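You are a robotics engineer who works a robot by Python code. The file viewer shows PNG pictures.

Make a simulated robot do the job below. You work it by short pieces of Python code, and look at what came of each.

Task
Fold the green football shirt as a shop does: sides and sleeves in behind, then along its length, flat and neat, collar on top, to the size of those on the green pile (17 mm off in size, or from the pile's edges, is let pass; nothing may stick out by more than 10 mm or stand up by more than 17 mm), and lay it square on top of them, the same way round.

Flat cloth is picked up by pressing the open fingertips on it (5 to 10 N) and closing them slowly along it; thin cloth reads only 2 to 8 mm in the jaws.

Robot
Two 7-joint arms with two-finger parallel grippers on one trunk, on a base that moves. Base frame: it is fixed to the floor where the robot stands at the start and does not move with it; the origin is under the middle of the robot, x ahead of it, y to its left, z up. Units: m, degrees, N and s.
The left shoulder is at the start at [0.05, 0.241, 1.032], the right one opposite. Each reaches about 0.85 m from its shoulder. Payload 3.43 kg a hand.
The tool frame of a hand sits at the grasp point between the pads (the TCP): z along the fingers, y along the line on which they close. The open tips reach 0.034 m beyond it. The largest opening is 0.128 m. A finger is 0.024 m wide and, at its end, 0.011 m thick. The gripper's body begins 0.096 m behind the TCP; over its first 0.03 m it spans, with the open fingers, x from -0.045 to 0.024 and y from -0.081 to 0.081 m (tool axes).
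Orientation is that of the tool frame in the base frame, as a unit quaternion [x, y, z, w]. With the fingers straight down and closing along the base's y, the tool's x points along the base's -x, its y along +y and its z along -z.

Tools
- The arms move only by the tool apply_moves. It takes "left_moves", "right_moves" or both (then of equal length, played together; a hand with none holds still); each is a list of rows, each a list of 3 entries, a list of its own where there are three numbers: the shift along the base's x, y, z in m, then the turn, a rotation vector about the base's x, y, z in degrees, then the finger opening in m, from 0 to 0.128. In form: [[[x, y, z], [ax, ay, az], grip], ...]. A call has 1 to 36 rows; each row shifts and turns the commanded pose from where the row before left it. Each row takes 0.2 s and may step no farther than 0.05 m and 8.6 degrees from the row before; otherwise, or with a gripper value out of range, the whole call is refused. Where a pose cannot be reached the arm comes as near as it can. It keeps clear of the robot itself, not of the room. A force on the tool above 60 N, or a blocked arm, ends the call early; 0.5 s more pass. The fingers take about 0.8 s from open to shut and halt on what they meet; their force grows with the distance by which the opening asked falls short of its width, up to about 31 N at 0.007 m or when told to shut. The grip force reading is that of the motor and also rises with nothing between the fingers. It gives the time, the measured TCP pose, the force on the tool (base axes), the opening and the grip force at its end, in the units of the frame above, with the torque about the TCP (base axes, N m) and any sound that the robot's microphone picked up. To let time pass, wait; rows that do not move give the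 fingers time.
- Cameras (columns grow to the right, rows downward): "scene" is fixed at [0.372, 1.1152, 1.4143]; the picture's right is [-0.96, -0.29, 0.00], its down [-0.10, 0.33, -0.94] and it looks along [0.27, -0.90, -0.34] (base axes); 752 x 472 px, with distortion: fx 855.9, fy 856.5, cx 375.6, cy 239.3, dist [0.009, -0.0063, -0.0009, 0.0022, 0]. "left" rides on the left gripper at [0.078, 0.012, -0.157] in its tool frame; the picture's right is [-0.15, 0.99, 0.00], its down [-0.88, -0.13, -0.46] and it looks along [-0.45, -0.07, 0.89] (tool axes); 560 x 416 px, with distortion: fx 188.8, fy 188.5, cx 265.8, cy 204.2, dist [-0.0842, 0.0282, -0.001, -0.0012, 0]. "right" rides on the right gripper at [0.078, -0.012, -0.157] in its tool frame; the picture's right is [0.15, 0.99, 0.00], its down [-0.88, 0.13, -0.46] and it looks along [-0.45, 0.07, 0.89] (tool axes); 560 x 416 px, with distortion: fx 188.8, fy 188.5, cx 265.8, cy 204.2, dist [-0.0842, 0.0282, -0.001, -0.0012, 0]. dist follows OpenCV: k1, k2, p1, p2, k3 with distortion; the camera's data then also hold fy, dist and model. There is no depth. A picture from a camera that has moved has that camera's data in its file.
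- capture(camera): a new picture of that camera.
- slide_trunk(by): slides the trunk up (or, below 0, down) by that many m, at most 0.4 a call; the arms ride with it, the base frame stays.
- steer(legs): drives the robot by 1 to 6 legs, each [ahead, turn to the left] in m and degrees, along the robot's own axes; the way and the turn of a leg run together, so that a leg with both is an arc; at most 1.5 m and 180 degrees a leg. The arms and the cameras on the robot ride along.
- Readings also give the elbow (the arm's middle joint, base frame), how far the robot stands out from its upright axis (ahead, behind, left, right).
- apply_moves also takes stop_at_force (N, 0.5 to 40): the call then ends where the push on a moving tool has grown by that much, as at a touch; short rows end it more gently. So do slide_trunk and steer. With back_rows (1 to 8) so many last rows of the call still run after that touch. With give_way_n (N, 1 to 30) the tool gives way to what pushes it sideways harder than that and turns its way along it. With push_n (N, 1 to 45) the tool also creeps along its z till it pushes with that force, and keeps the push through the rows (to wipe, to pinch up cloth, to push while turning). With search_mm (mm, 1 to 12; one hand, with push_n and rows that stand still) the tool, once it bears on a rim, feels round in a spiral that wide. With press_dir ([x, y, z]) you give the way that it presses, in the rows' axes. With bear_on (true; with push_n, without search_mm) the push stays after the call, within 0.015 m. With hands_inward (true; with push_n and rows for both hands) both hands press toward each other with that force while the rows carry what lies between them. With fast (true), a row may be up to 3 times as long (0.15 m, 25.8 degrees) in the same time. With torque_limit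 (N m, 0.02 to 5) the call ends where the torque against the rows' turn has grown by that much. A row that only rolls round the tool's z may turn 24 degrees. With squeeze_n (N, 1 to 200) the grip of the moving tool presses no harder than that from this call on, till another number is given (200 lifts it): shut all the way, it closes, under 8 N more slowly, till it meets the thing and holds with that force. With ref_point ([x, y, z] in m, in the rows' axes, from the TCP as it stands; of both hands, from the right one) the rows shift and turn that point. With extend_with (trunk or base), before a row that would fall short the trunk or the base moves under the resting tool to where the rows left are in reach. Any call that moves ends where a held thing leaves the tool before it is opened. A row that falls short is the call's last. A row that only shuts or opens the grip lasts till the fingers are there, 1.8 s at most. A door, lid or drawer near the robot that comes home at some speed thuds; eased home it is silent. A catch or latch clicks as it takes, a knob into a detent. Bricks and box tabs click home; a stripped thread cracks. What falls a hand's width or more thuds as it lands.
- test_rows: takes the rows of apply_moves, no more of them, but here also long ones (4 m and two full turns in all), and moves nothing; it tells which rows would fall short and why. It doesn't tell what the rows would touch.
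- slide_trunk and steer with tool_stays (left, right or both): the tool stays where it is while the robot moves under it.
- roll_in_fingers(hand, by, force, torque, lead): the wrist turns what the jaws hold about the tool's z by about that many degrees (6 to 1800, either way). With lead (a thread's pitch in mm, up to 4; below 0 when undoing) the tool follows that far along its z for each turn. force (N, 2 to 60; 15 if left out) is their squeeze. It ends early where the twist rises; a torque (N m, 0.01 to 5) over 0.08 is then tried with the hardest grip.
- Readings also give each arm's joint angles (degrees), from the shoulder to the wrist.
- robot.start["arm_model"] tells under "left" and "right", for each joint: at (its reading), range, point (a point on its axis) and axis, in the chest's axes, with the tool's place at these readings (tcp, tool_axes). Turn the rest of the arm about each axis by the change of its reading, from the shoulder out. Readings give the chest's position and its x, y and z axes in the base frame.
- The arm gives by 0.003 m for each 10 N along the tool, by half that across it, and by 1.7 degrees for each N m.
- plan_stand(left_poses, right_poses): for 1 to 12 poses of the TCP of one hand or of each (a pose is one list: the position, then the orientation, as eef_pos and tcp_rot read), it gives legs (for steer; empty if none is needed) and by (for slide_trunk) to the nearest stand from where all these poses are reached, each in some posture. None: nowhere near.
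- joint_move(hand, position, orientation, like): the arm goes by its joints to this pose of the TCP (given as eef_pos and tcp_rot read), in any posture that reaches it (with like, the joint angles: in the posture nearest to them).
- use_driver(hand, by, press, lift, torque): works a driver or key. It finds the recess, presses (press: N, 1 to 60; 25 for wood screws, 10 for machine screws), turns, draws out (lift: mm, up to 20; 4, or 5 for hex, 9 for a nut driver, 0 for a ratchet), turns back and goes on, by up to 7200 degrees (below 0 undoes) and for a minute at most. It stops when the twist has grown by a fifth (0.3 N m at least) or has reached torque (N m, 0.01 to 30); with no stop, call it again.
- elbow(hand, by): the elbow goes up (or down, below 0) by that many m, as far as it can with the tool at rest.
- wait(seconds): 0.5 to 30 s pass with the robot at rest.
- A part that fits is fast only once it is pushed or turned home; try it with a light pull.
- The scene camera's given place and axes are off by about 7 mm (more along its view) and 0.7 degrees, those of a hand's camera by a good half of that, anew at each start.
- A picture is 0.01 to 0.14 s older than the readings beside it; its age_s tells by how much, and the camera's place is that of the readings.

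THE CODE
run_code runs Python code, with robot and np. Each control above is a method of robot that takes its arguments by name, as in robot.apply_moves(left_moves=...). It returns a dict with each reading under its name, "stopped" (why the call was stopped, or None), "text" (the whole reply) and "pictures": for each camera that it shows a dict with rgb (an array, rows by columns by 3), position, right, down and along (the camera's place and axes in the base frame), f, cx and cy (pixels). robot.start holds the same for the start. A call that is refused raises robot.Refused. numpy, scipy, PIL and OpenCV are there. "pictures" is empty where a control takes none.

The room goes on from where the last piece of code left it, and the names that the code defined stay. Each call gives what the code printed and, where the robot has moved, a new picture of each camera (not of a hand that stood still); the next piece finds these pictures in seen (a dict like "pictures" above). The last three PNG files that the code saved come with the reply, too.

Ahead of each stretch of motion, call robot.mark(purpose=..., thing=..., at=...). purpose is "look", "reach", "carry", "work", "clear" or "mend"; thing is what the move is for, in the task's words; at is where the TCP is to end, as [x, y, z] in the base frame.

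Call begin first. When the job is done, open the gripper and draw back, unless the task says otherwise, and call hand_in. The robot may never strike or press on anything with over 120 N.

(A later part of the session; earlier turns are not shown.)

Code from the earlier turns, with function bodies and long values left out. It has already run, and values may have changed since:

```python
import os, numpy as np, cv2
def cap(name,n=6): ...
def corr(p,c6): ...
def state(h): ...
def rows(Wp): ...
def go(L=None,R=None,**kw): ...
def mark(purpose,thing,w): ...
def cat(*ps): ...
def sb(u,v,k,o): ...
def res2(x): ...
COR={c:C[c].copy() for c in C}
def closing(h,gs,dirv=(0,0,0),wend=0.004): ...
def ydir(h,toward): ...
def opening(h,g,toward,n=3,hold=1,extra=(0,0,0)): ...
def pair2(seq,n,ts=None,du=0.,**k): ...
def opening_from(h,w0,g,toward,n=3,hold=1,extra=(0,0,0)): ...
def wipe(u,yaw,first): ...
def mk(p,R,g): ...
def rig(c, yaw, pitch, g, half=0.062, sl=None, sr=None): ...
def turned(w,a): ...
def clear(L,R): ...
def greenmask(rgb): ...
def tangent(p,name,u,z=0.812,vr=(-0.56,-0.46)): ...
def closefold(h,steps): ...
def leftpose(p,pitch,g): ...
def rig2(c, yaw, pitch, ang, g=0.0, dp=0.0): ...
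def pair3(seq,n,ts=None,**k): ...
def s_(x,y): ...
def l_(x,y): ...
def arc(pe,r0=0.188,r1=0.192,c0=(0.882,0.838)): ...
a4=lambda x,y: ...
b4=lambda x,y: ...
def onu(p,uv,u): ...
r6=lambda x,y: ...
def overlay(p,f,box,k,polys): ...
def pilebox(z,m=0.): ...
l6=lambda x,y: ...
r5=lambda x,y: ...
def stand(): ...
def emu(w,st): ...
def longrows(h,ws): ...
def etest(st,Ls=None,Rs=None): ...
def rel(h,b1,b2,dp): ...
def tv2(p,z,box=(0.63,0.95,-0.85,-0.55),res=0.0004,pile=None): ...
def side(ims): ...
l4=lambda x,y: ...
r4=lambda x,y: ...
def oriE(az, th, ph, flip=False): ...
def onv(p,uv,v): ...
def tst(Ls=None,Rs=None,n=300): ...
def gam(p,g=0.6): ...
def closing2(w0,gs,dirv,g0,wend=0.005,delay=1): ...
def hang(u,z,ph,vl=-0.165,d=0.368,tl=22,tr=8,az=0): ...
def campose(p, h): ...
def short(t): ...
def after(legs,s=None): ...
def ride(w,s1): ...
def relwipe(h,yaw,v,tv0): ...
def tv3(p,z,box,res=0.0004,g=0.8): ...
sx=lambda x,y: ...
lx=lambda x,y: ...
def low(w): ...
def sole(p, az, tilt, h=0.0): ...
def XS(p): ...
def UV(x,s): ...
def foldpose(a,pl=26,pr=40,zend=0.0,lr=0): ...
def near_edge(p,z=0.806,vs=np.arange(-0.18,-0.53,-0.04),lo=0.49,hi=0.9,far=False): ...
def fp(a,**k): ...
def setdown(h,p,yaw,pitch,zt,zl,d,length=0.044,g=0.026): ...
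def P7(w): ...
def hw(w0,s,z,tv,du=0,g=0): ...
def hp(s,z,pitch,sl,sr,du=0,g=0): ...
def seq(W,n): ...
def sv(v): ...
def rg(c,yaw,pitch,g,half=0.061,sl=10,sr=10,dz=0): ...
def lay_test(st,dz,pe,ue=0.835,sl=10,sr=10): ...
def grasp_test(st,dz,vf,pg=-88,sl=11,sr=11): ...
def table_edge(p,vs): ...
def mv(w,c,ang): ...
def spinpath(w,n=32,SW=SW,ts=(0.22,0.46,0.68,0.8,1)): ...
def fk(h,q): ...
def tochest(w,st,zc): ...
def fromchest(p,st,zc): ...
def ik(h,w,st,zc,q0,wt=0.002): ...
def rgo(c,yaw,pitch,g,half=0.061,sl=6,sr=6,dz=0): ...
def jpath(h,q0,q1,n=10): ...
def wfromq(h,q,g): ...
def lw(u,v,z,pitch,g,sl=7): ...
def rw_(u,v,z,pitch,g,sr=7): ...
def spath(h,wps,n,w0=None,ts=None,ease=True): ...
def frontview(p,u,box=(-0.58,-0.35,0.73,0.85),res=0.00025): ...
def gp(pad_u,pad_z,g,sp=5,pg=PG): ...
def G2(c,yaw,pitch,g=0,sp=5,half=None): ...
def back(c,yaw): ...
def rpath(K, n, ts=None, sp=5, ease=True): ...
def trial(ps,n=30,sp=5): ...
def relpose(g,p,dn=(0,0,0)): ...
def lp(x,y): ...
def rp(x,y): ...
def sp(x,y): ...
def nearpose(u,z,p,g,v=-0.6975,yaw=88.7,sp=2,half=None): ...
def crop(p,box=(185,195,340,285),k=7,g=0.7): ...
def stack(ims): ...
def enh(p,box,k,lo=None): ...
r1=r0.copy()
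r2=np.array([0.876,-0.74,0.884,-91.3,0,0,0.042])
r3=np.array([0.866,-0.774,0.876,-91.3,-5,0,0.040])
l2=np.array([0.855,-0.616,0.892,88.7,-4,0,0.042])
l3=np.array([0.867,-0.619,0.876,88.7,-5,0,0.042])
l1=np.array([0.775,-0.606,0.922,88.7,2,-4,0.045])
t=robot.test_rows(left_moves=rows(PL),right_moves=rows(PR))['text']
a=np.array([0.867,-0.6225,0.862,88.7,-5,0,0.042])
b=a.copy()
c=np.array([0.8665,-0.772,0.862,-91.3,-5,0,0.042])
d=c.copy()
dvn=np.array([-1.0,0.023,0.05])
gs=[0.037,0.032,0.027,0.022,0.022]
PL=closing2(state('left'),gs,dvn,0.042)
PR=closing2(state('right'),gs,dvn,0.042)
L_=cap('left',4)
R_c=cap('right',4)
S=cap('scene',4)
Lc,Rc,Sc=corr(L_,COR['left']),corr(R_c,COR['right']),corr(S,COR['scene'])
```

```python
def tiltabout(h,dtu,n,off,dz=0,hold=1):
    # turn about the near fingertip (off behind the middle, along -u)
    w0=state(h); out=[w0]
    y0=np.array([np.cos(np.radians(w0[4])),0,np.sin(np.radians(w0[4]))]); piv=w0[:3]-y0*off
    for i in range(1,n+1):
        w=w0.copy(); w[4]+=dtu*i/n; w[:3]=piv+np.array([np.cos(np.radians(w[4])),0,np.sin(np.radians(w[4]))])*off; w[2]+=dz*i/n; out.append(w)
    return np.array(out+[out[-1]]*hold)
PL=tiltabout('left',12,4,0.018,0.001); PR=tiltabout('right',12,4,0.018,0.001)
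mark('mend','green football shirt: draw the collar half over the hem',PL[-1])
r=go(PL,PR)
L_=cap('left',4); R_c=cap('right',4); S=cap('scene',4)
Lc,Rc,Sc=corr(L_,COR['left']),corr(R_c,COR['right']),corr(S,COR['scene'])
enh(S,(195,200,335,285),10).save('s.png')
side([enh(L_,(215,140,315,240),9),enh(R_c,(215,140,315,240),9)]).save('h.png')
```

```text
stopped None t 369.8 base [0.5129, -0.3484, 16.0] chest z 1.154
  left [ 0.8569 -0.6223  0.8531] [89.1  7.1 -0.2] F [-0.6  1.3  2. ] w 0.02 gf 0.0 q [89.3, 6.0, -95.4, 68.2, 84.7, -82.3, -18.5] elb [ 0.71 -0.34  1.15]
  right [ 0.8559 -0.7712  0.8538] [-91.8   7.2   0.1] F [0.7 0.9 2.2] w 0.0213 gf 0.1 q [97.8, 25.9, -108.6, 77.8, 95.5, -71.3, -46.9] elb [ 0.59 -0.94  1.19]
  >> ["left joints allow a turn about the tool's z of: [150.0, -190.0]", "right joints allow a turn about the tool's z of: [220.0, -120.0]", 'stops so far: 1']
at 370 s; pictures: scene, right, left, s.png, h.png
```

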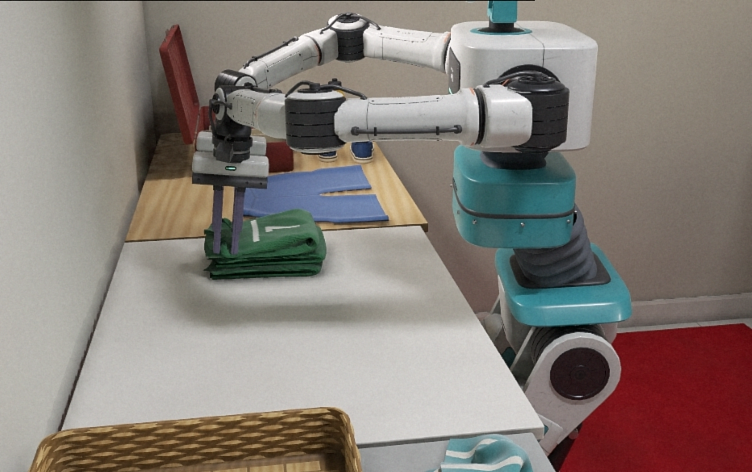

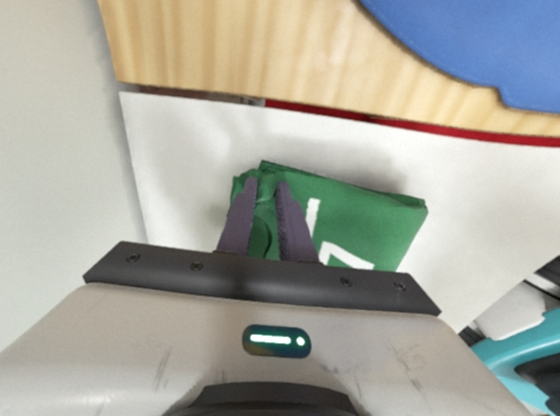

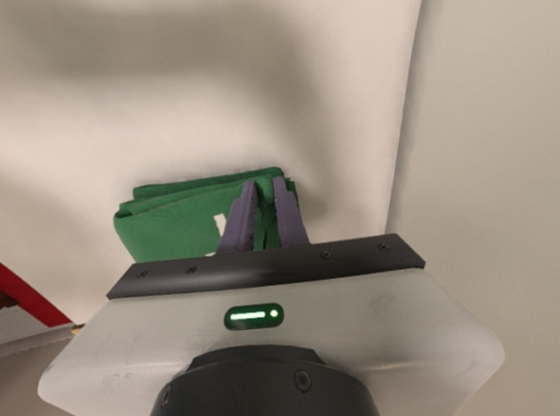

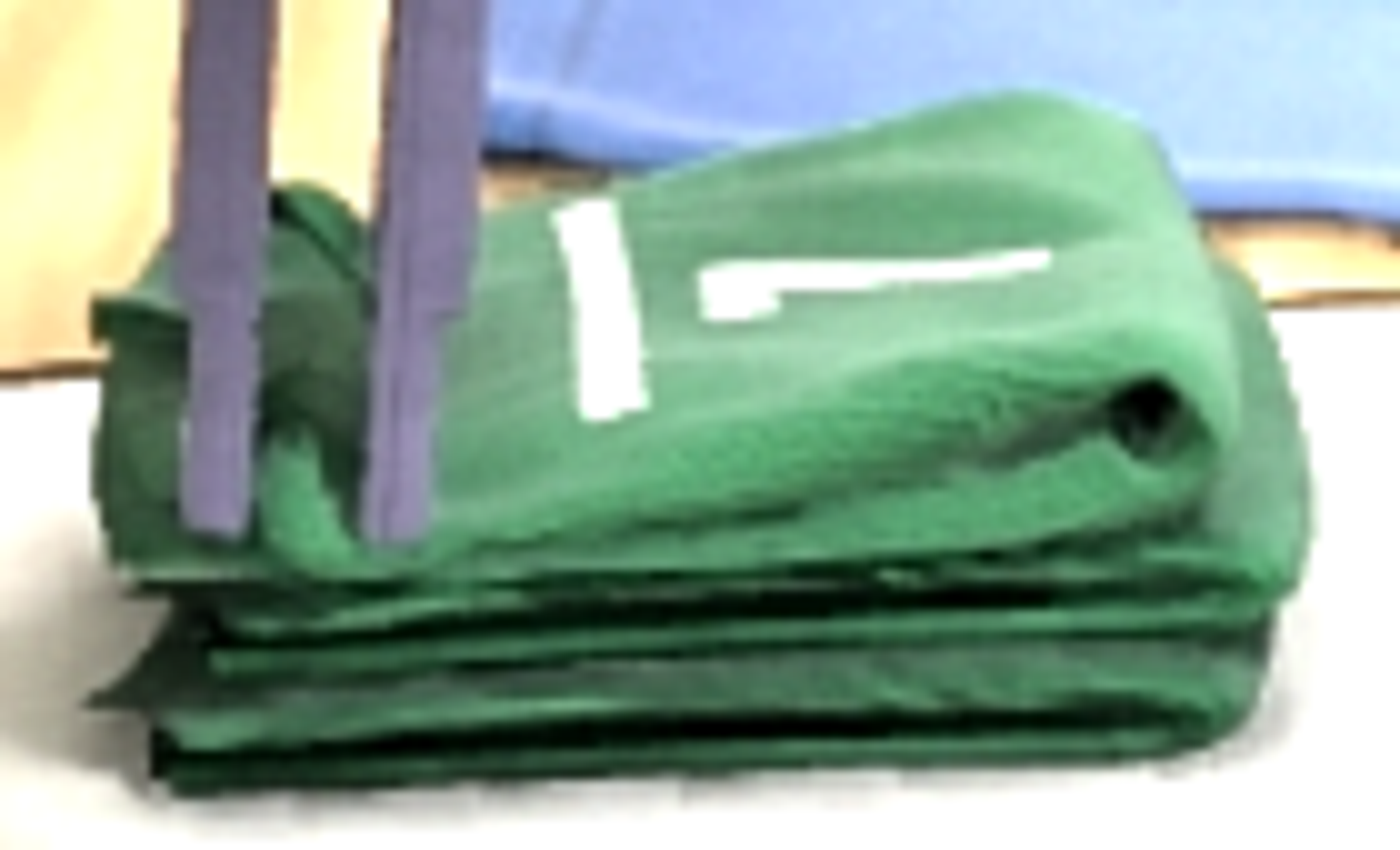

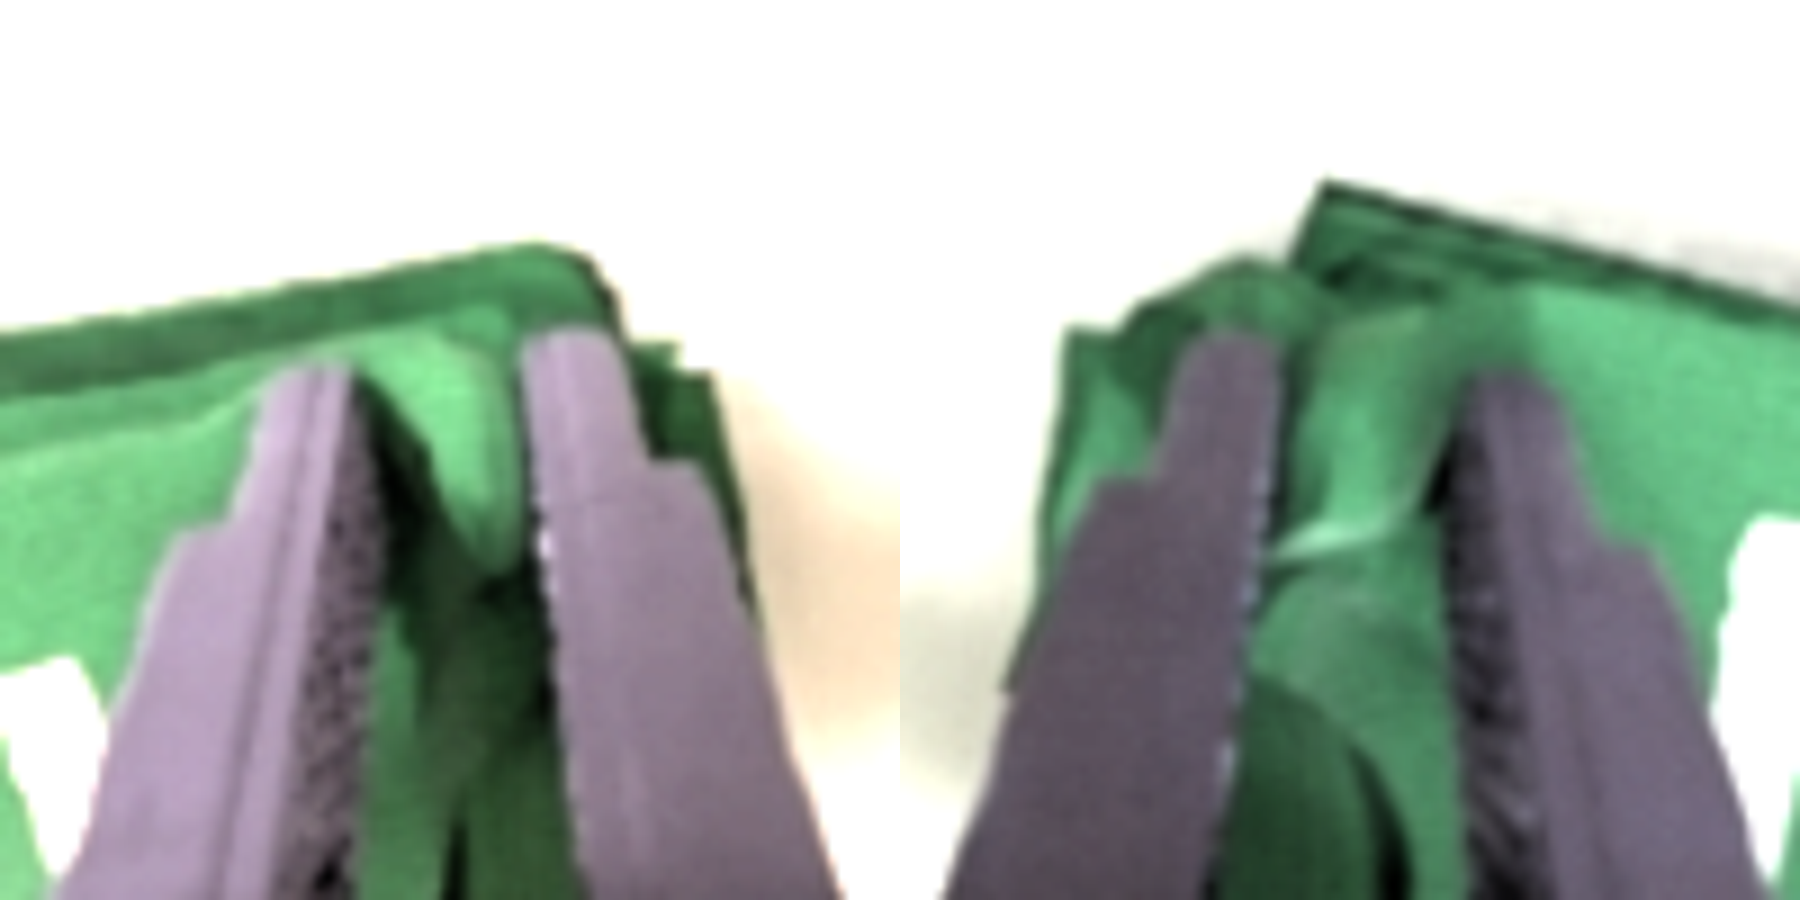

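```python
gs=[0.016,0.012,0,0,0,0]
dv2=np.array([-1.0,0.023,0.15])
PL=closing2(state('left'),gs,dv2,0.021,wend=0.005); PR=closing2(state('right'),gs,dv2,0.021,wend=0.005)
mark('mend','green football shirt: draw the collar half over the hem',PL[-1])
r=go(PL,PR)
def mvp(h,d,dtu,n,hold=1):
    w0=state(h); w1=w0.copy(); w1[:3]+=d; w1[4]+=dtu
    P=spath(h,[w1],n); return np.vstack([P]+[P[-1:]]*hold)
r=go(mvp('left',[0.008,0,0.012],-13,5),mvp('right',[0.008,0,0.012],-13,5))
L_=cap('left',4); R_c=cap('right',4); S=cap('scene',4)
Lc,Rc,Sc=corr(L_,COR['left']),corr(R_c,COR['right']),corr(S,COR['scene'])
enh(S,(195,200,335,285),10).save('s.png')
side([enh(L_,(215,140,315,240),9),enh(R_c,(215,140,315,240),9)]).save('h.png')
```

```text
stopped None t 371.6 base [0.513, -0.3484, 16.0] chest z 1.154
  left [ 0.8495 -0.6222  0.8542] [89.1  7.1 -0.3] F [0.2 0.5 1.4] w 0.0049 gf 4.2 q [89.4, 6.7, -95.3, 70.6, 84.5, -82.5, -16.8] elb [ 0.71 -0.34  1.15]
  right [ 0.8491 -0.7709  0.8548] [-91.8   7.1   0.2] F [2.  0.2 4.1] w 0.0047 gf 9.8 q [98.1, 27.0, -108.6, 80.0, 95.1, -71.3, -45.7] elb [ 0.58 -0.95  1.19]
  >> ["left joints allow a turn about the tool's z of: [150.0, -190.0]", "right joints allow a turn about the tool's z of: [220.0, -120.0]", 'stops so far: 1']
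stopped None t 373.4 base [0.5129, -0.3484, 16.0] chest z 1.154
  left [ 0.8569 -0.6226  0.866 ] [89.  -6.  -0.2] F [-1.1 -1.  -0.3] w 0.0031 gf 31.1 q [88.1, -1.0, -90.5, 46.3, 94.0, -91.4, -34.2] elb [ 0.7  -0.38  1.14]
  right [ 0.8564 -0.771   0.8662] [-91.4  -6.    0.1] F [-0.6 -1.  -0.1] w 0.0047 gf 9.0 q [95.0, 15.2, -105.6, 54.0, 105.3, -86.7, -61.1] elb [ 0.61 -0.89  1.18]
  >> ["left joints allow a turn about the tool's z of: [130.0, -210.0]", "right joints allow a turn about the tool's z of: [240.0, -110.0]", 'stops so far: 1']
at 374 s; pictures: scene, right, left, s.png, h.png
```

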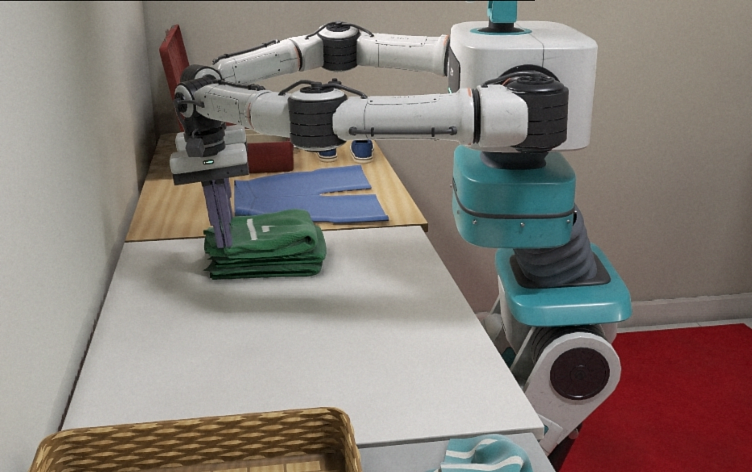

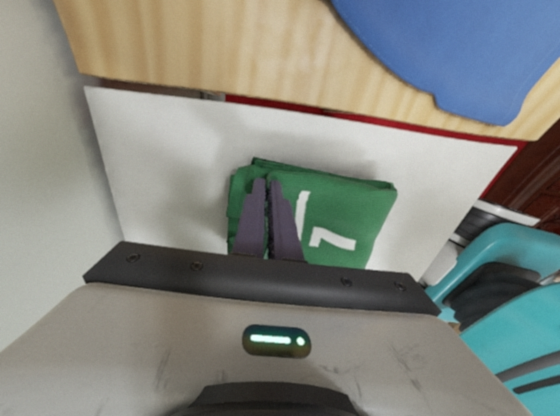

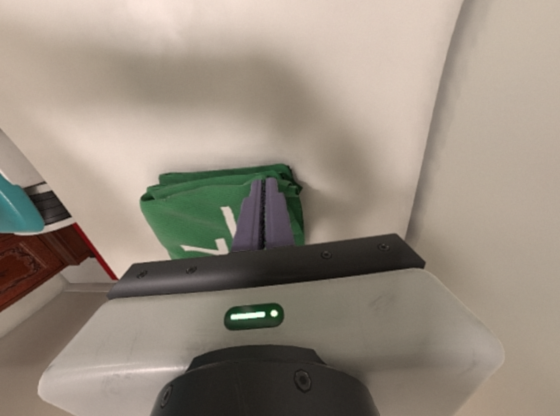

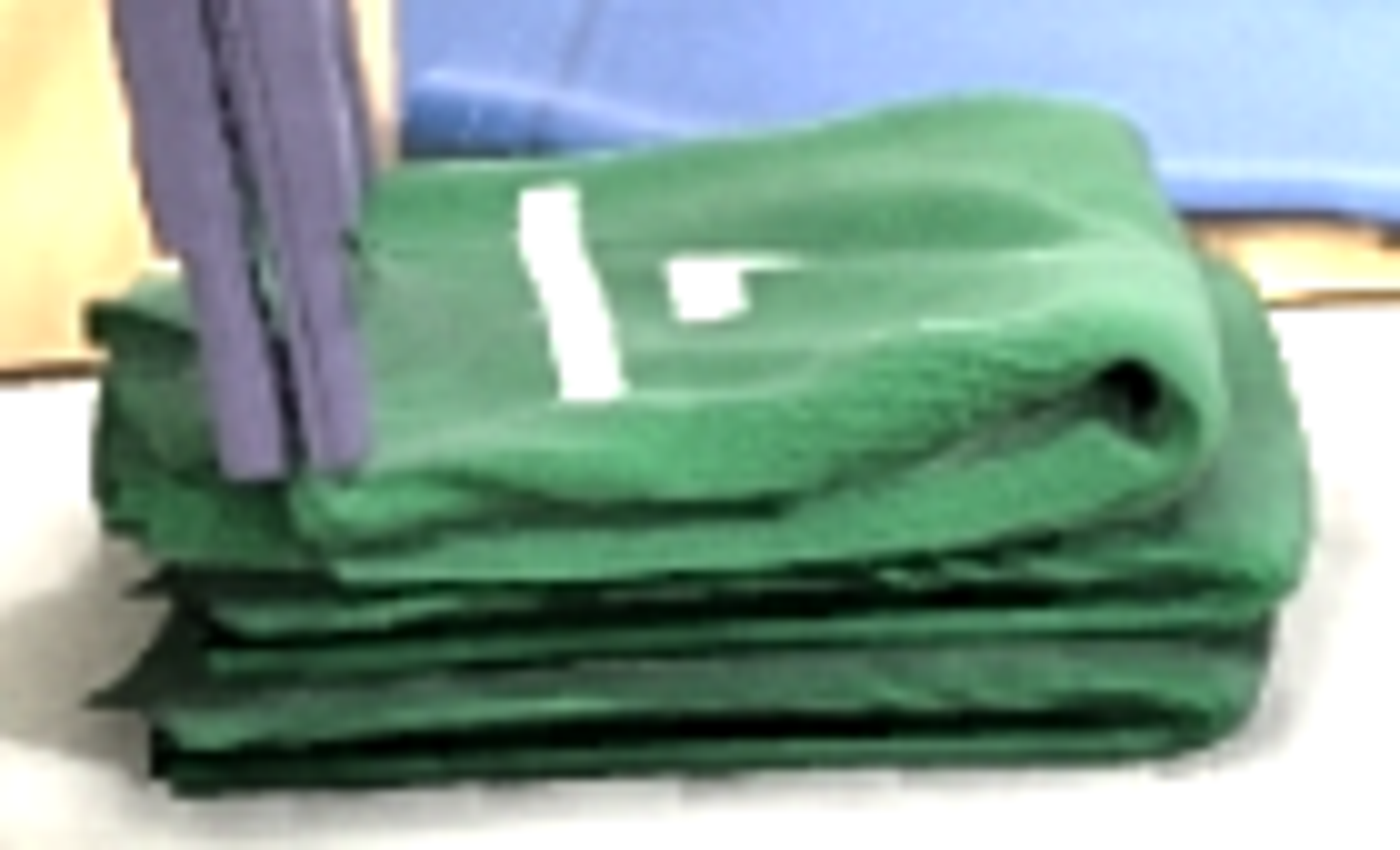

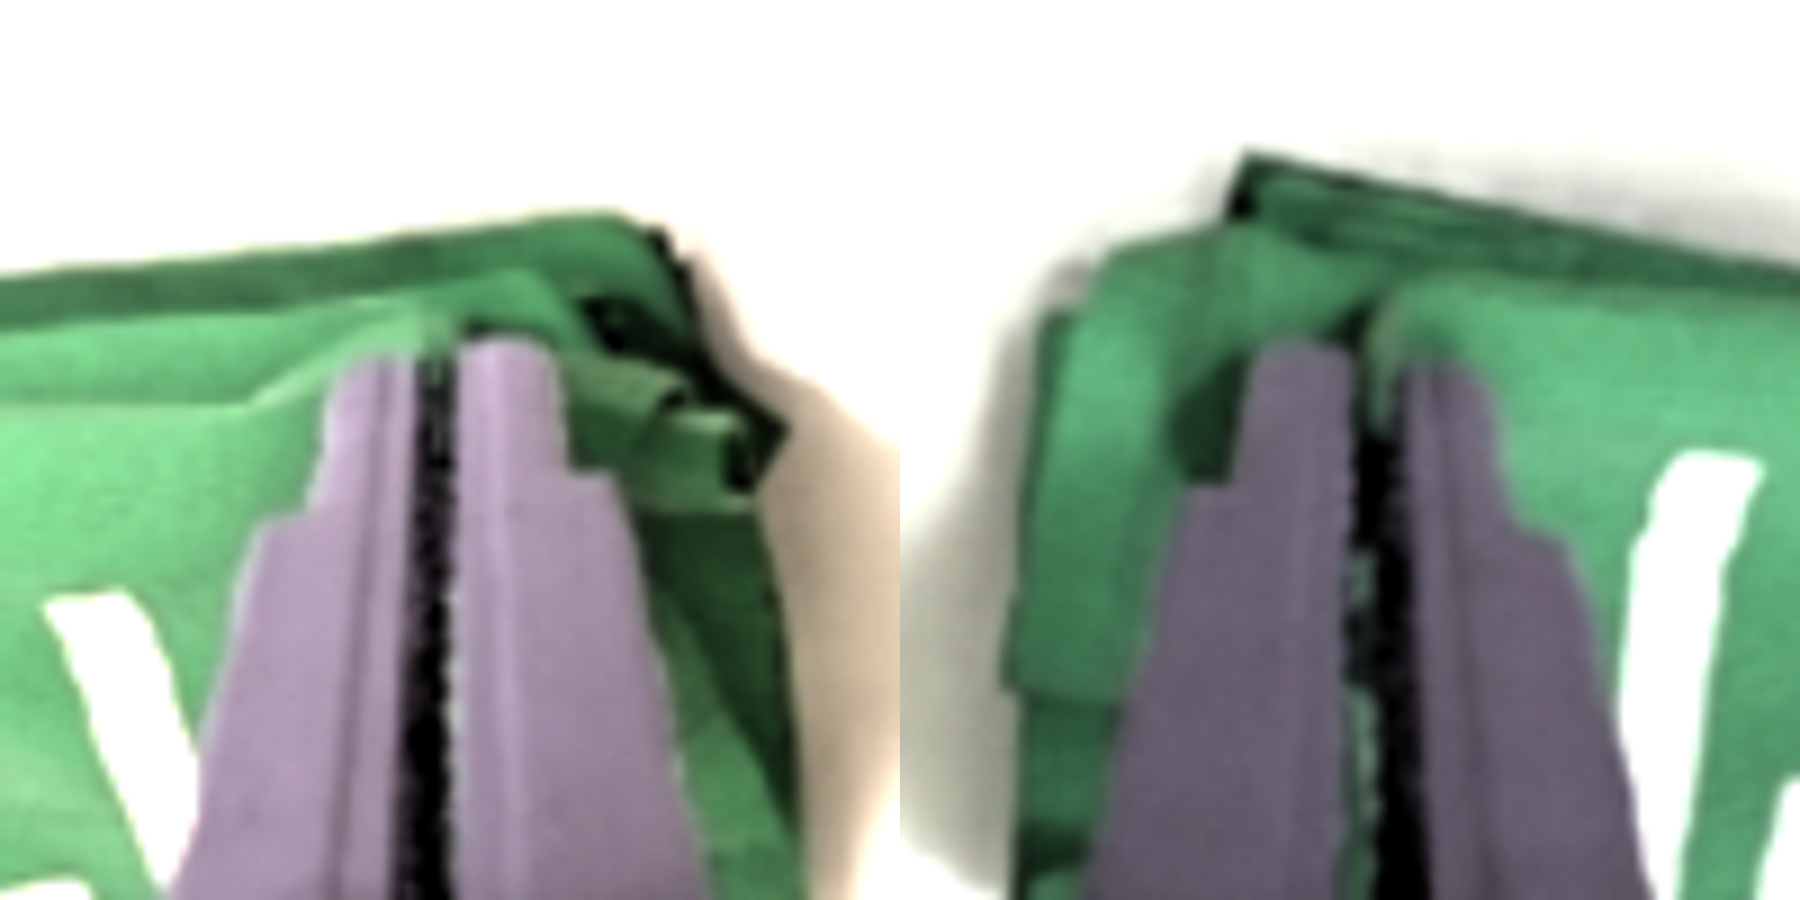

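```python
S0_=Sc
mark('mend','green football shirt: draw the collar half over the hem',state('left')+np.array([0.016,0,0,0,0,0,0]))
r=go(mvp('left',[0.016,-0.0004,-0.002],0,8),mvp('right',[0.016,-0.0004,-0.002],0,8))
L_=cap('left',4); R_c=cap('right',4); S=cap('scene',4)
Lc,Rc,Sc=corr(L_,COR['left']),corr(R_c,COR['right']),corr(S,COR['scene'])
stack([enh(S0_,(195,200,335,285),8),enh(Sc,(195,200,335,285),8)]).save('s.png')
side([tv2(gam(Lc,0.6),0.85,pile=pilebox(0)),tv2(gam(Rc,0.6),0.85,pile=pilebox(0))]).save('t.png')
```

```text
stopped None t 376.2 base [0.5129, -0.3484, 16.0] chest z 1.154
  left [ 0.8727 -0.6233  0.8637] [89.  -6.  -0.2] F [-0.7 -0.7  0.5] w 0.0031 gf 30.2 q [87.8, -4.5, -90.3, 37.5, 93.6, -91.7, -39.5] elb [ 0.7  -0.4   1.14]
  right [ 0.8719 -0.7719  0.8639] [-91.4  -6.    0.2] F [-2.6  1.3  0.8] w 0.0047 gf 9.8 q [93.6, 11.5, -105.0, 45.9, 105.1, -87.8, -65.2] elb [ 0.62 -0.87  1.17]
  >> ["left joints allow a turn about the tool's z of: [130.0, -210.0]", "right joints allow a turn about the tool's z of: [240.0, -100.0]", 'stops so far: 1']
at 377 s; pictures: scene, right, left, s.png, t.png
```

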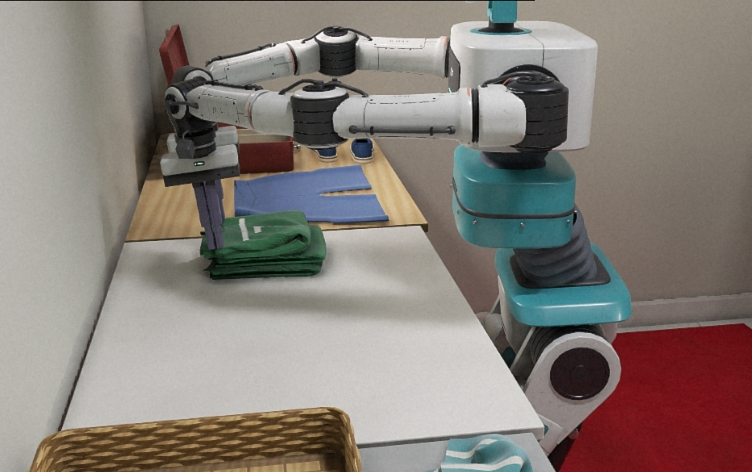

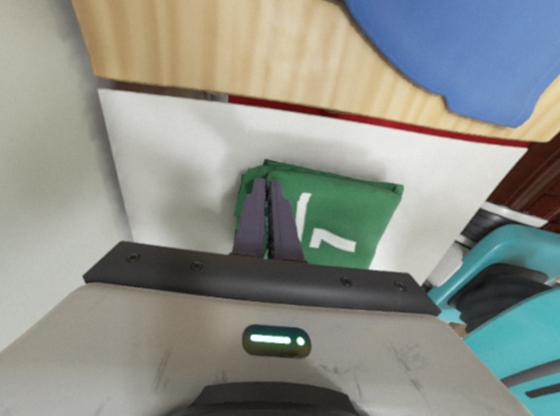

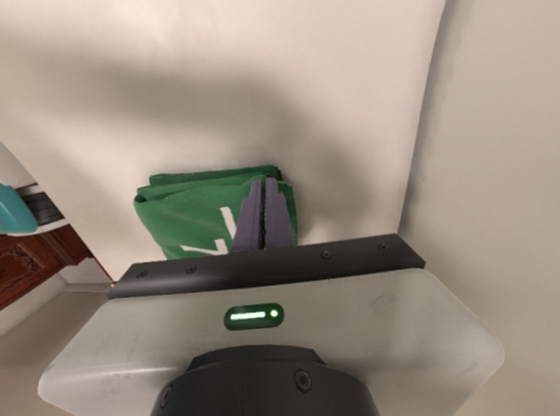

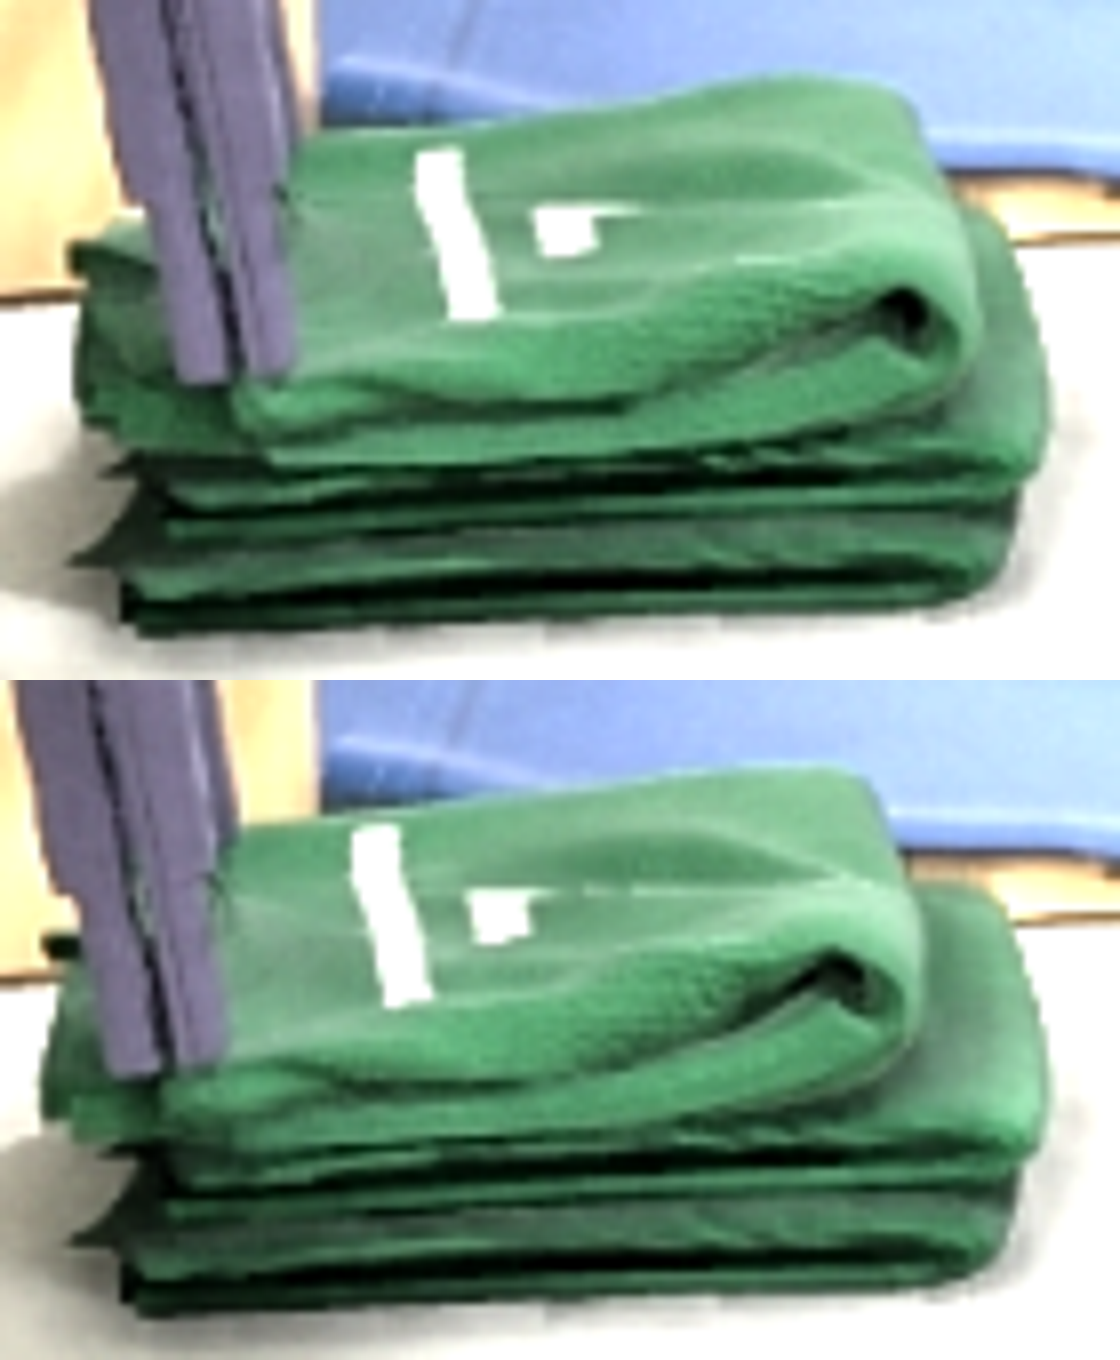

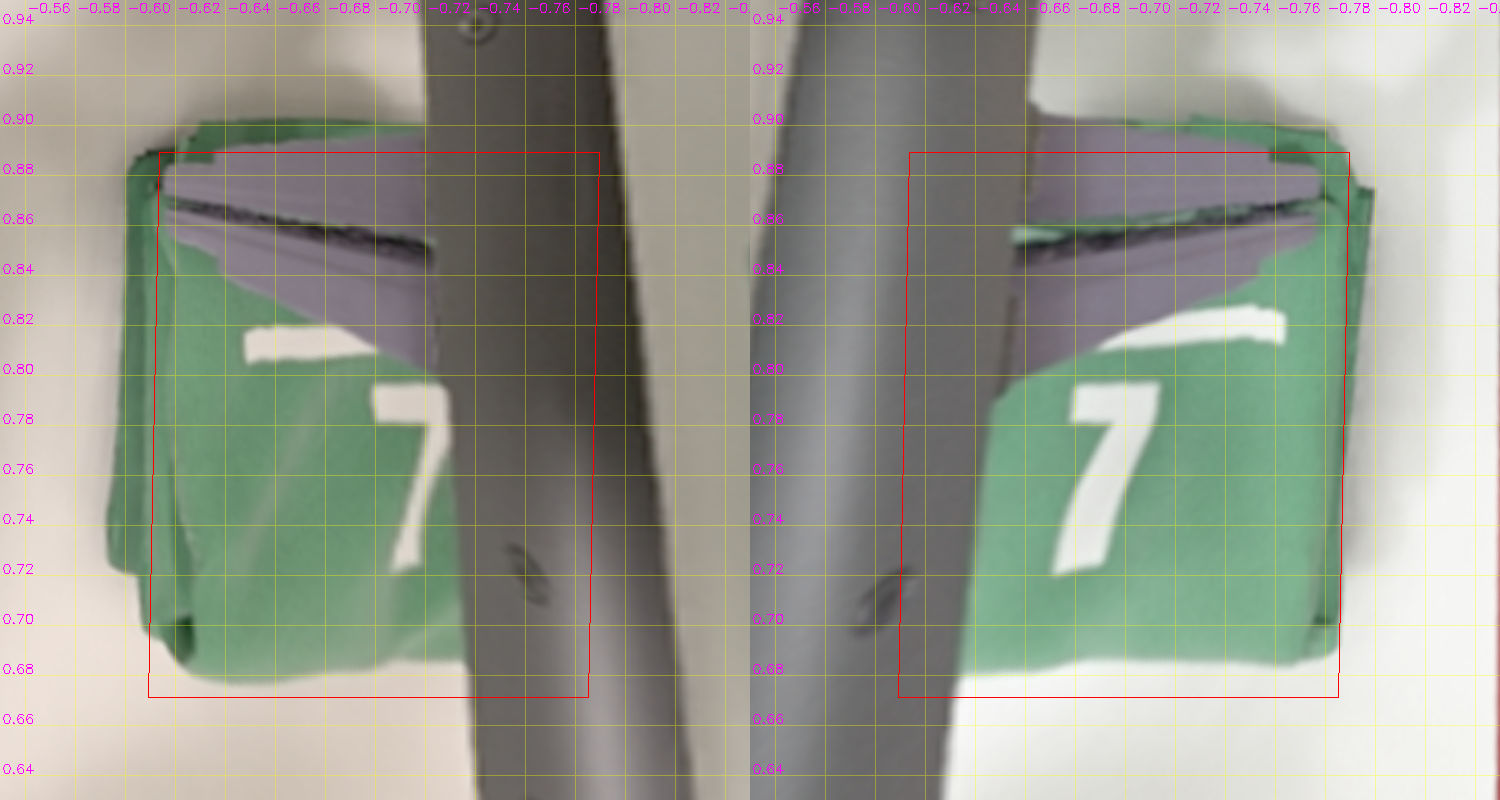

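```python
print(onv(Sc,(195+922/8-.44,200+(990-680)/8-.44),-0.62),onv(Sc,(195+850/8-.44,200+(915-680)/8-.44),-0.63))
l0=state('left')
W=[]
for g,du,z,tu in [(0.018,0.003,0.863,-5),(0.032,0.011,0.862,-3),(0.046,0.020,0.861,-1),(0.05,0.028,0.860,1),(0.05,0.034,0.860,2),(0.05,0.039,0.862,3)]:
    w=l0.copy(); w[0]+=du; w[2]=z; w[4]=tu; w[6]=g; W.append(w)
P1=np.array([l0]+W)
a=np.array([0.905,-0.618,0.888,88.7,4,0,0.052]); b=np.array([0.82,-0.615,0.915,88.7,5,-2,0.055]); c=np.array([0.735,-0.634,0.905,88.7,7,0,0.056]); d=np.array([0.716,-0.640,0.892,88.7,7,0,0.056])
PL=cat(P1,spath('left',[a,b,c,d],15,w0=P1[-1],ts=[0.2,0.5,0.85,1]))
t=robot.test_rows(left_moves=rows(PL))['text']; print(t[:300],clear(PL,[state('right')]*len(PL)))
if t.startswith('every') and clear(PL,[state('right')]*len(PL))>0.015:
    mark('mend','green football shirt: crease the fold anew',PL[-1])
    r=go(PL)
    S0_=Sc
    L_=cap('left',4); R_c=cap('right',4); S=cap('scene',4)
    Lc,Rc,Sc=corr(L_,COR['left']),corr(R_c,COR['right']),corr(S,COR['scene'])
    enh(Sc,(190,195,340,285),9).save('s.png')
    side([tv2(gam(Lc,0.6),0.856,pile=pilebox(0)),tv2(gam(Rc,0.6),0.856,pile=pilebox(0))]).save('t.png')
```

```text
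[ 0.704 -0.62   0.867] [ 0.719 -0.63   0.882]
every row is in reach 0.05526311459469906
stopped None t 381.4 base [0.5129, -0.3484, 16.0] chest z 1.1525
  left [ 0.7164 -0.6398  0.892 ] [88.8  6.9  0.2] F [-0.5  0.3  0.3] w 0.0562 gf 0.1 q [94.5, 6.3, -93.4, 95.9, 87.4, -88.1, 8.0] elb [ 0.71 -0.34  1.18]
  right [ 0.8721 -0.7718  0.8642] [-91.4  -6.    0.1] F [-1.9  0.9  0.8] w 0.0047 gf 9.0 q [94.2, 11.4, -105.9, 46.0, 106.0, -87.5, -65.2] elb [ 0.62 -0.87  1.17]
  >> ["left joints allow a turn about the tool's z of: [180.0, -160.0]", 'stops so far: 1']
at 381 s; pictures: scene, left, s.png, t.png
```

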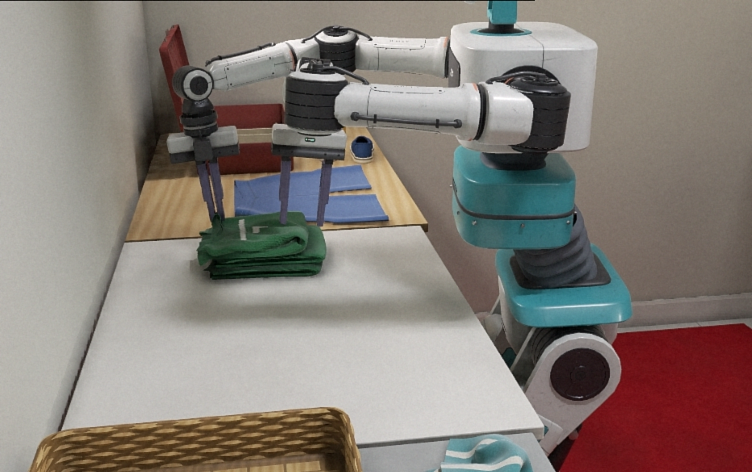

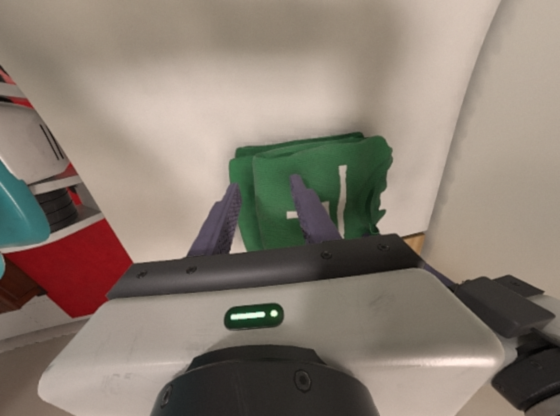

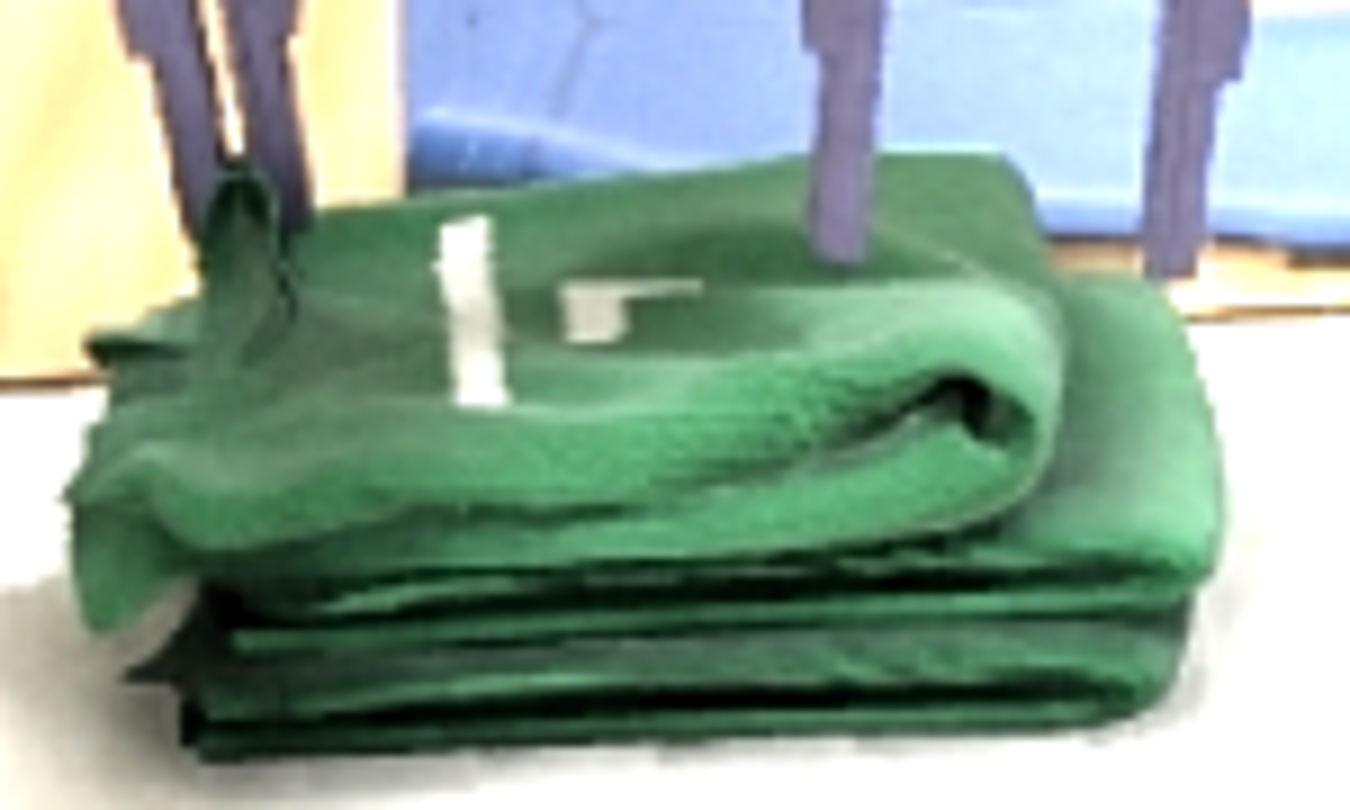

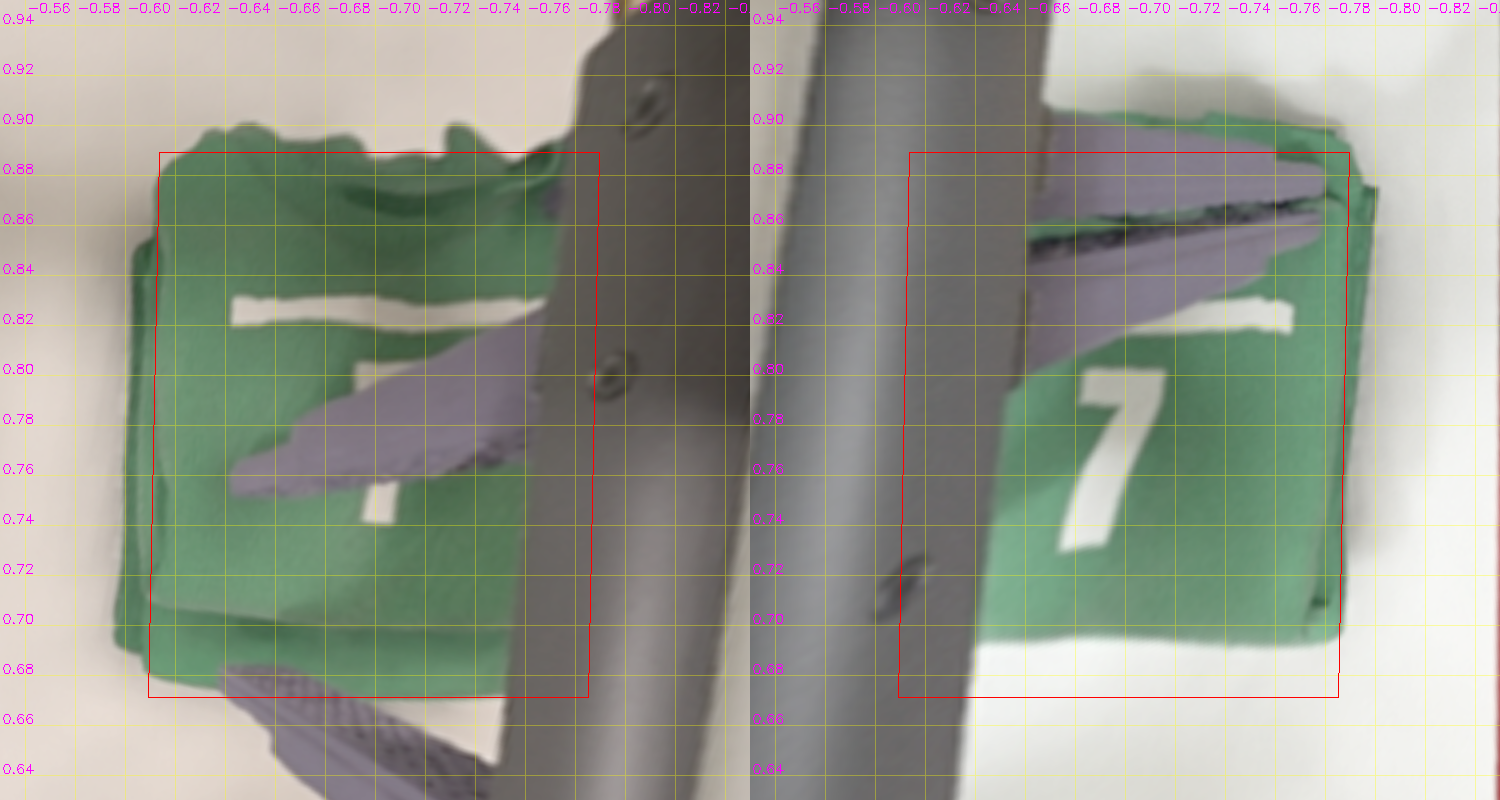

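```python
a=np.array([0.7215,-0.640,0.875,88.7,7,0,0.056]); b=a.copy(); b[2]=0.8475
PL=spath('left',[a,b],8); PL=np.vstack([PL,PL[-1:],PL[-1:]])
mark('mend','green football shirt: crease the fold anew',b)
r=go(PL)
L_=cap('left',4); S=cap('scene',4)
Lc,Sc=corr(L_,COR['left']),corr(S,COR['scene'])
enh(Sc,(190,195,340,285),9).save('s.png'); enh(L_,(205,130,420,260),6).save('h.png')
```

```text
stopped None t 383.4 base [0.5129, -0.3484, 16.0] chest z 1.1519
  left [ 0.7215 -0.6401  0.8486] [88.8  7.  -0.2] F [0.1 2.1 4.5] w 0.0562 gf 0.4 q [91.1, 6.4, -97.6, 95.3, 83.5, -83.3, 7.9] elb [ 0.71 -0.34  1.16]
  right [ 0.872  -0.772   0.8643] [-91.4  -5.9  -0. ] F [-1.8  0.9  1.2] w 0.0047 gf 9.5 q [94.2, 11.4, -105.9, 46.0, 106.0, -87.6, -65.2] elb [ 0.62 -0.87  1.17]
  >> ["left joints allow a turn about the tool's z of: [180.0, -170.0]", 'stops so far: 1']
at 383 s; pictures: scene, left, s.png, h.png
```

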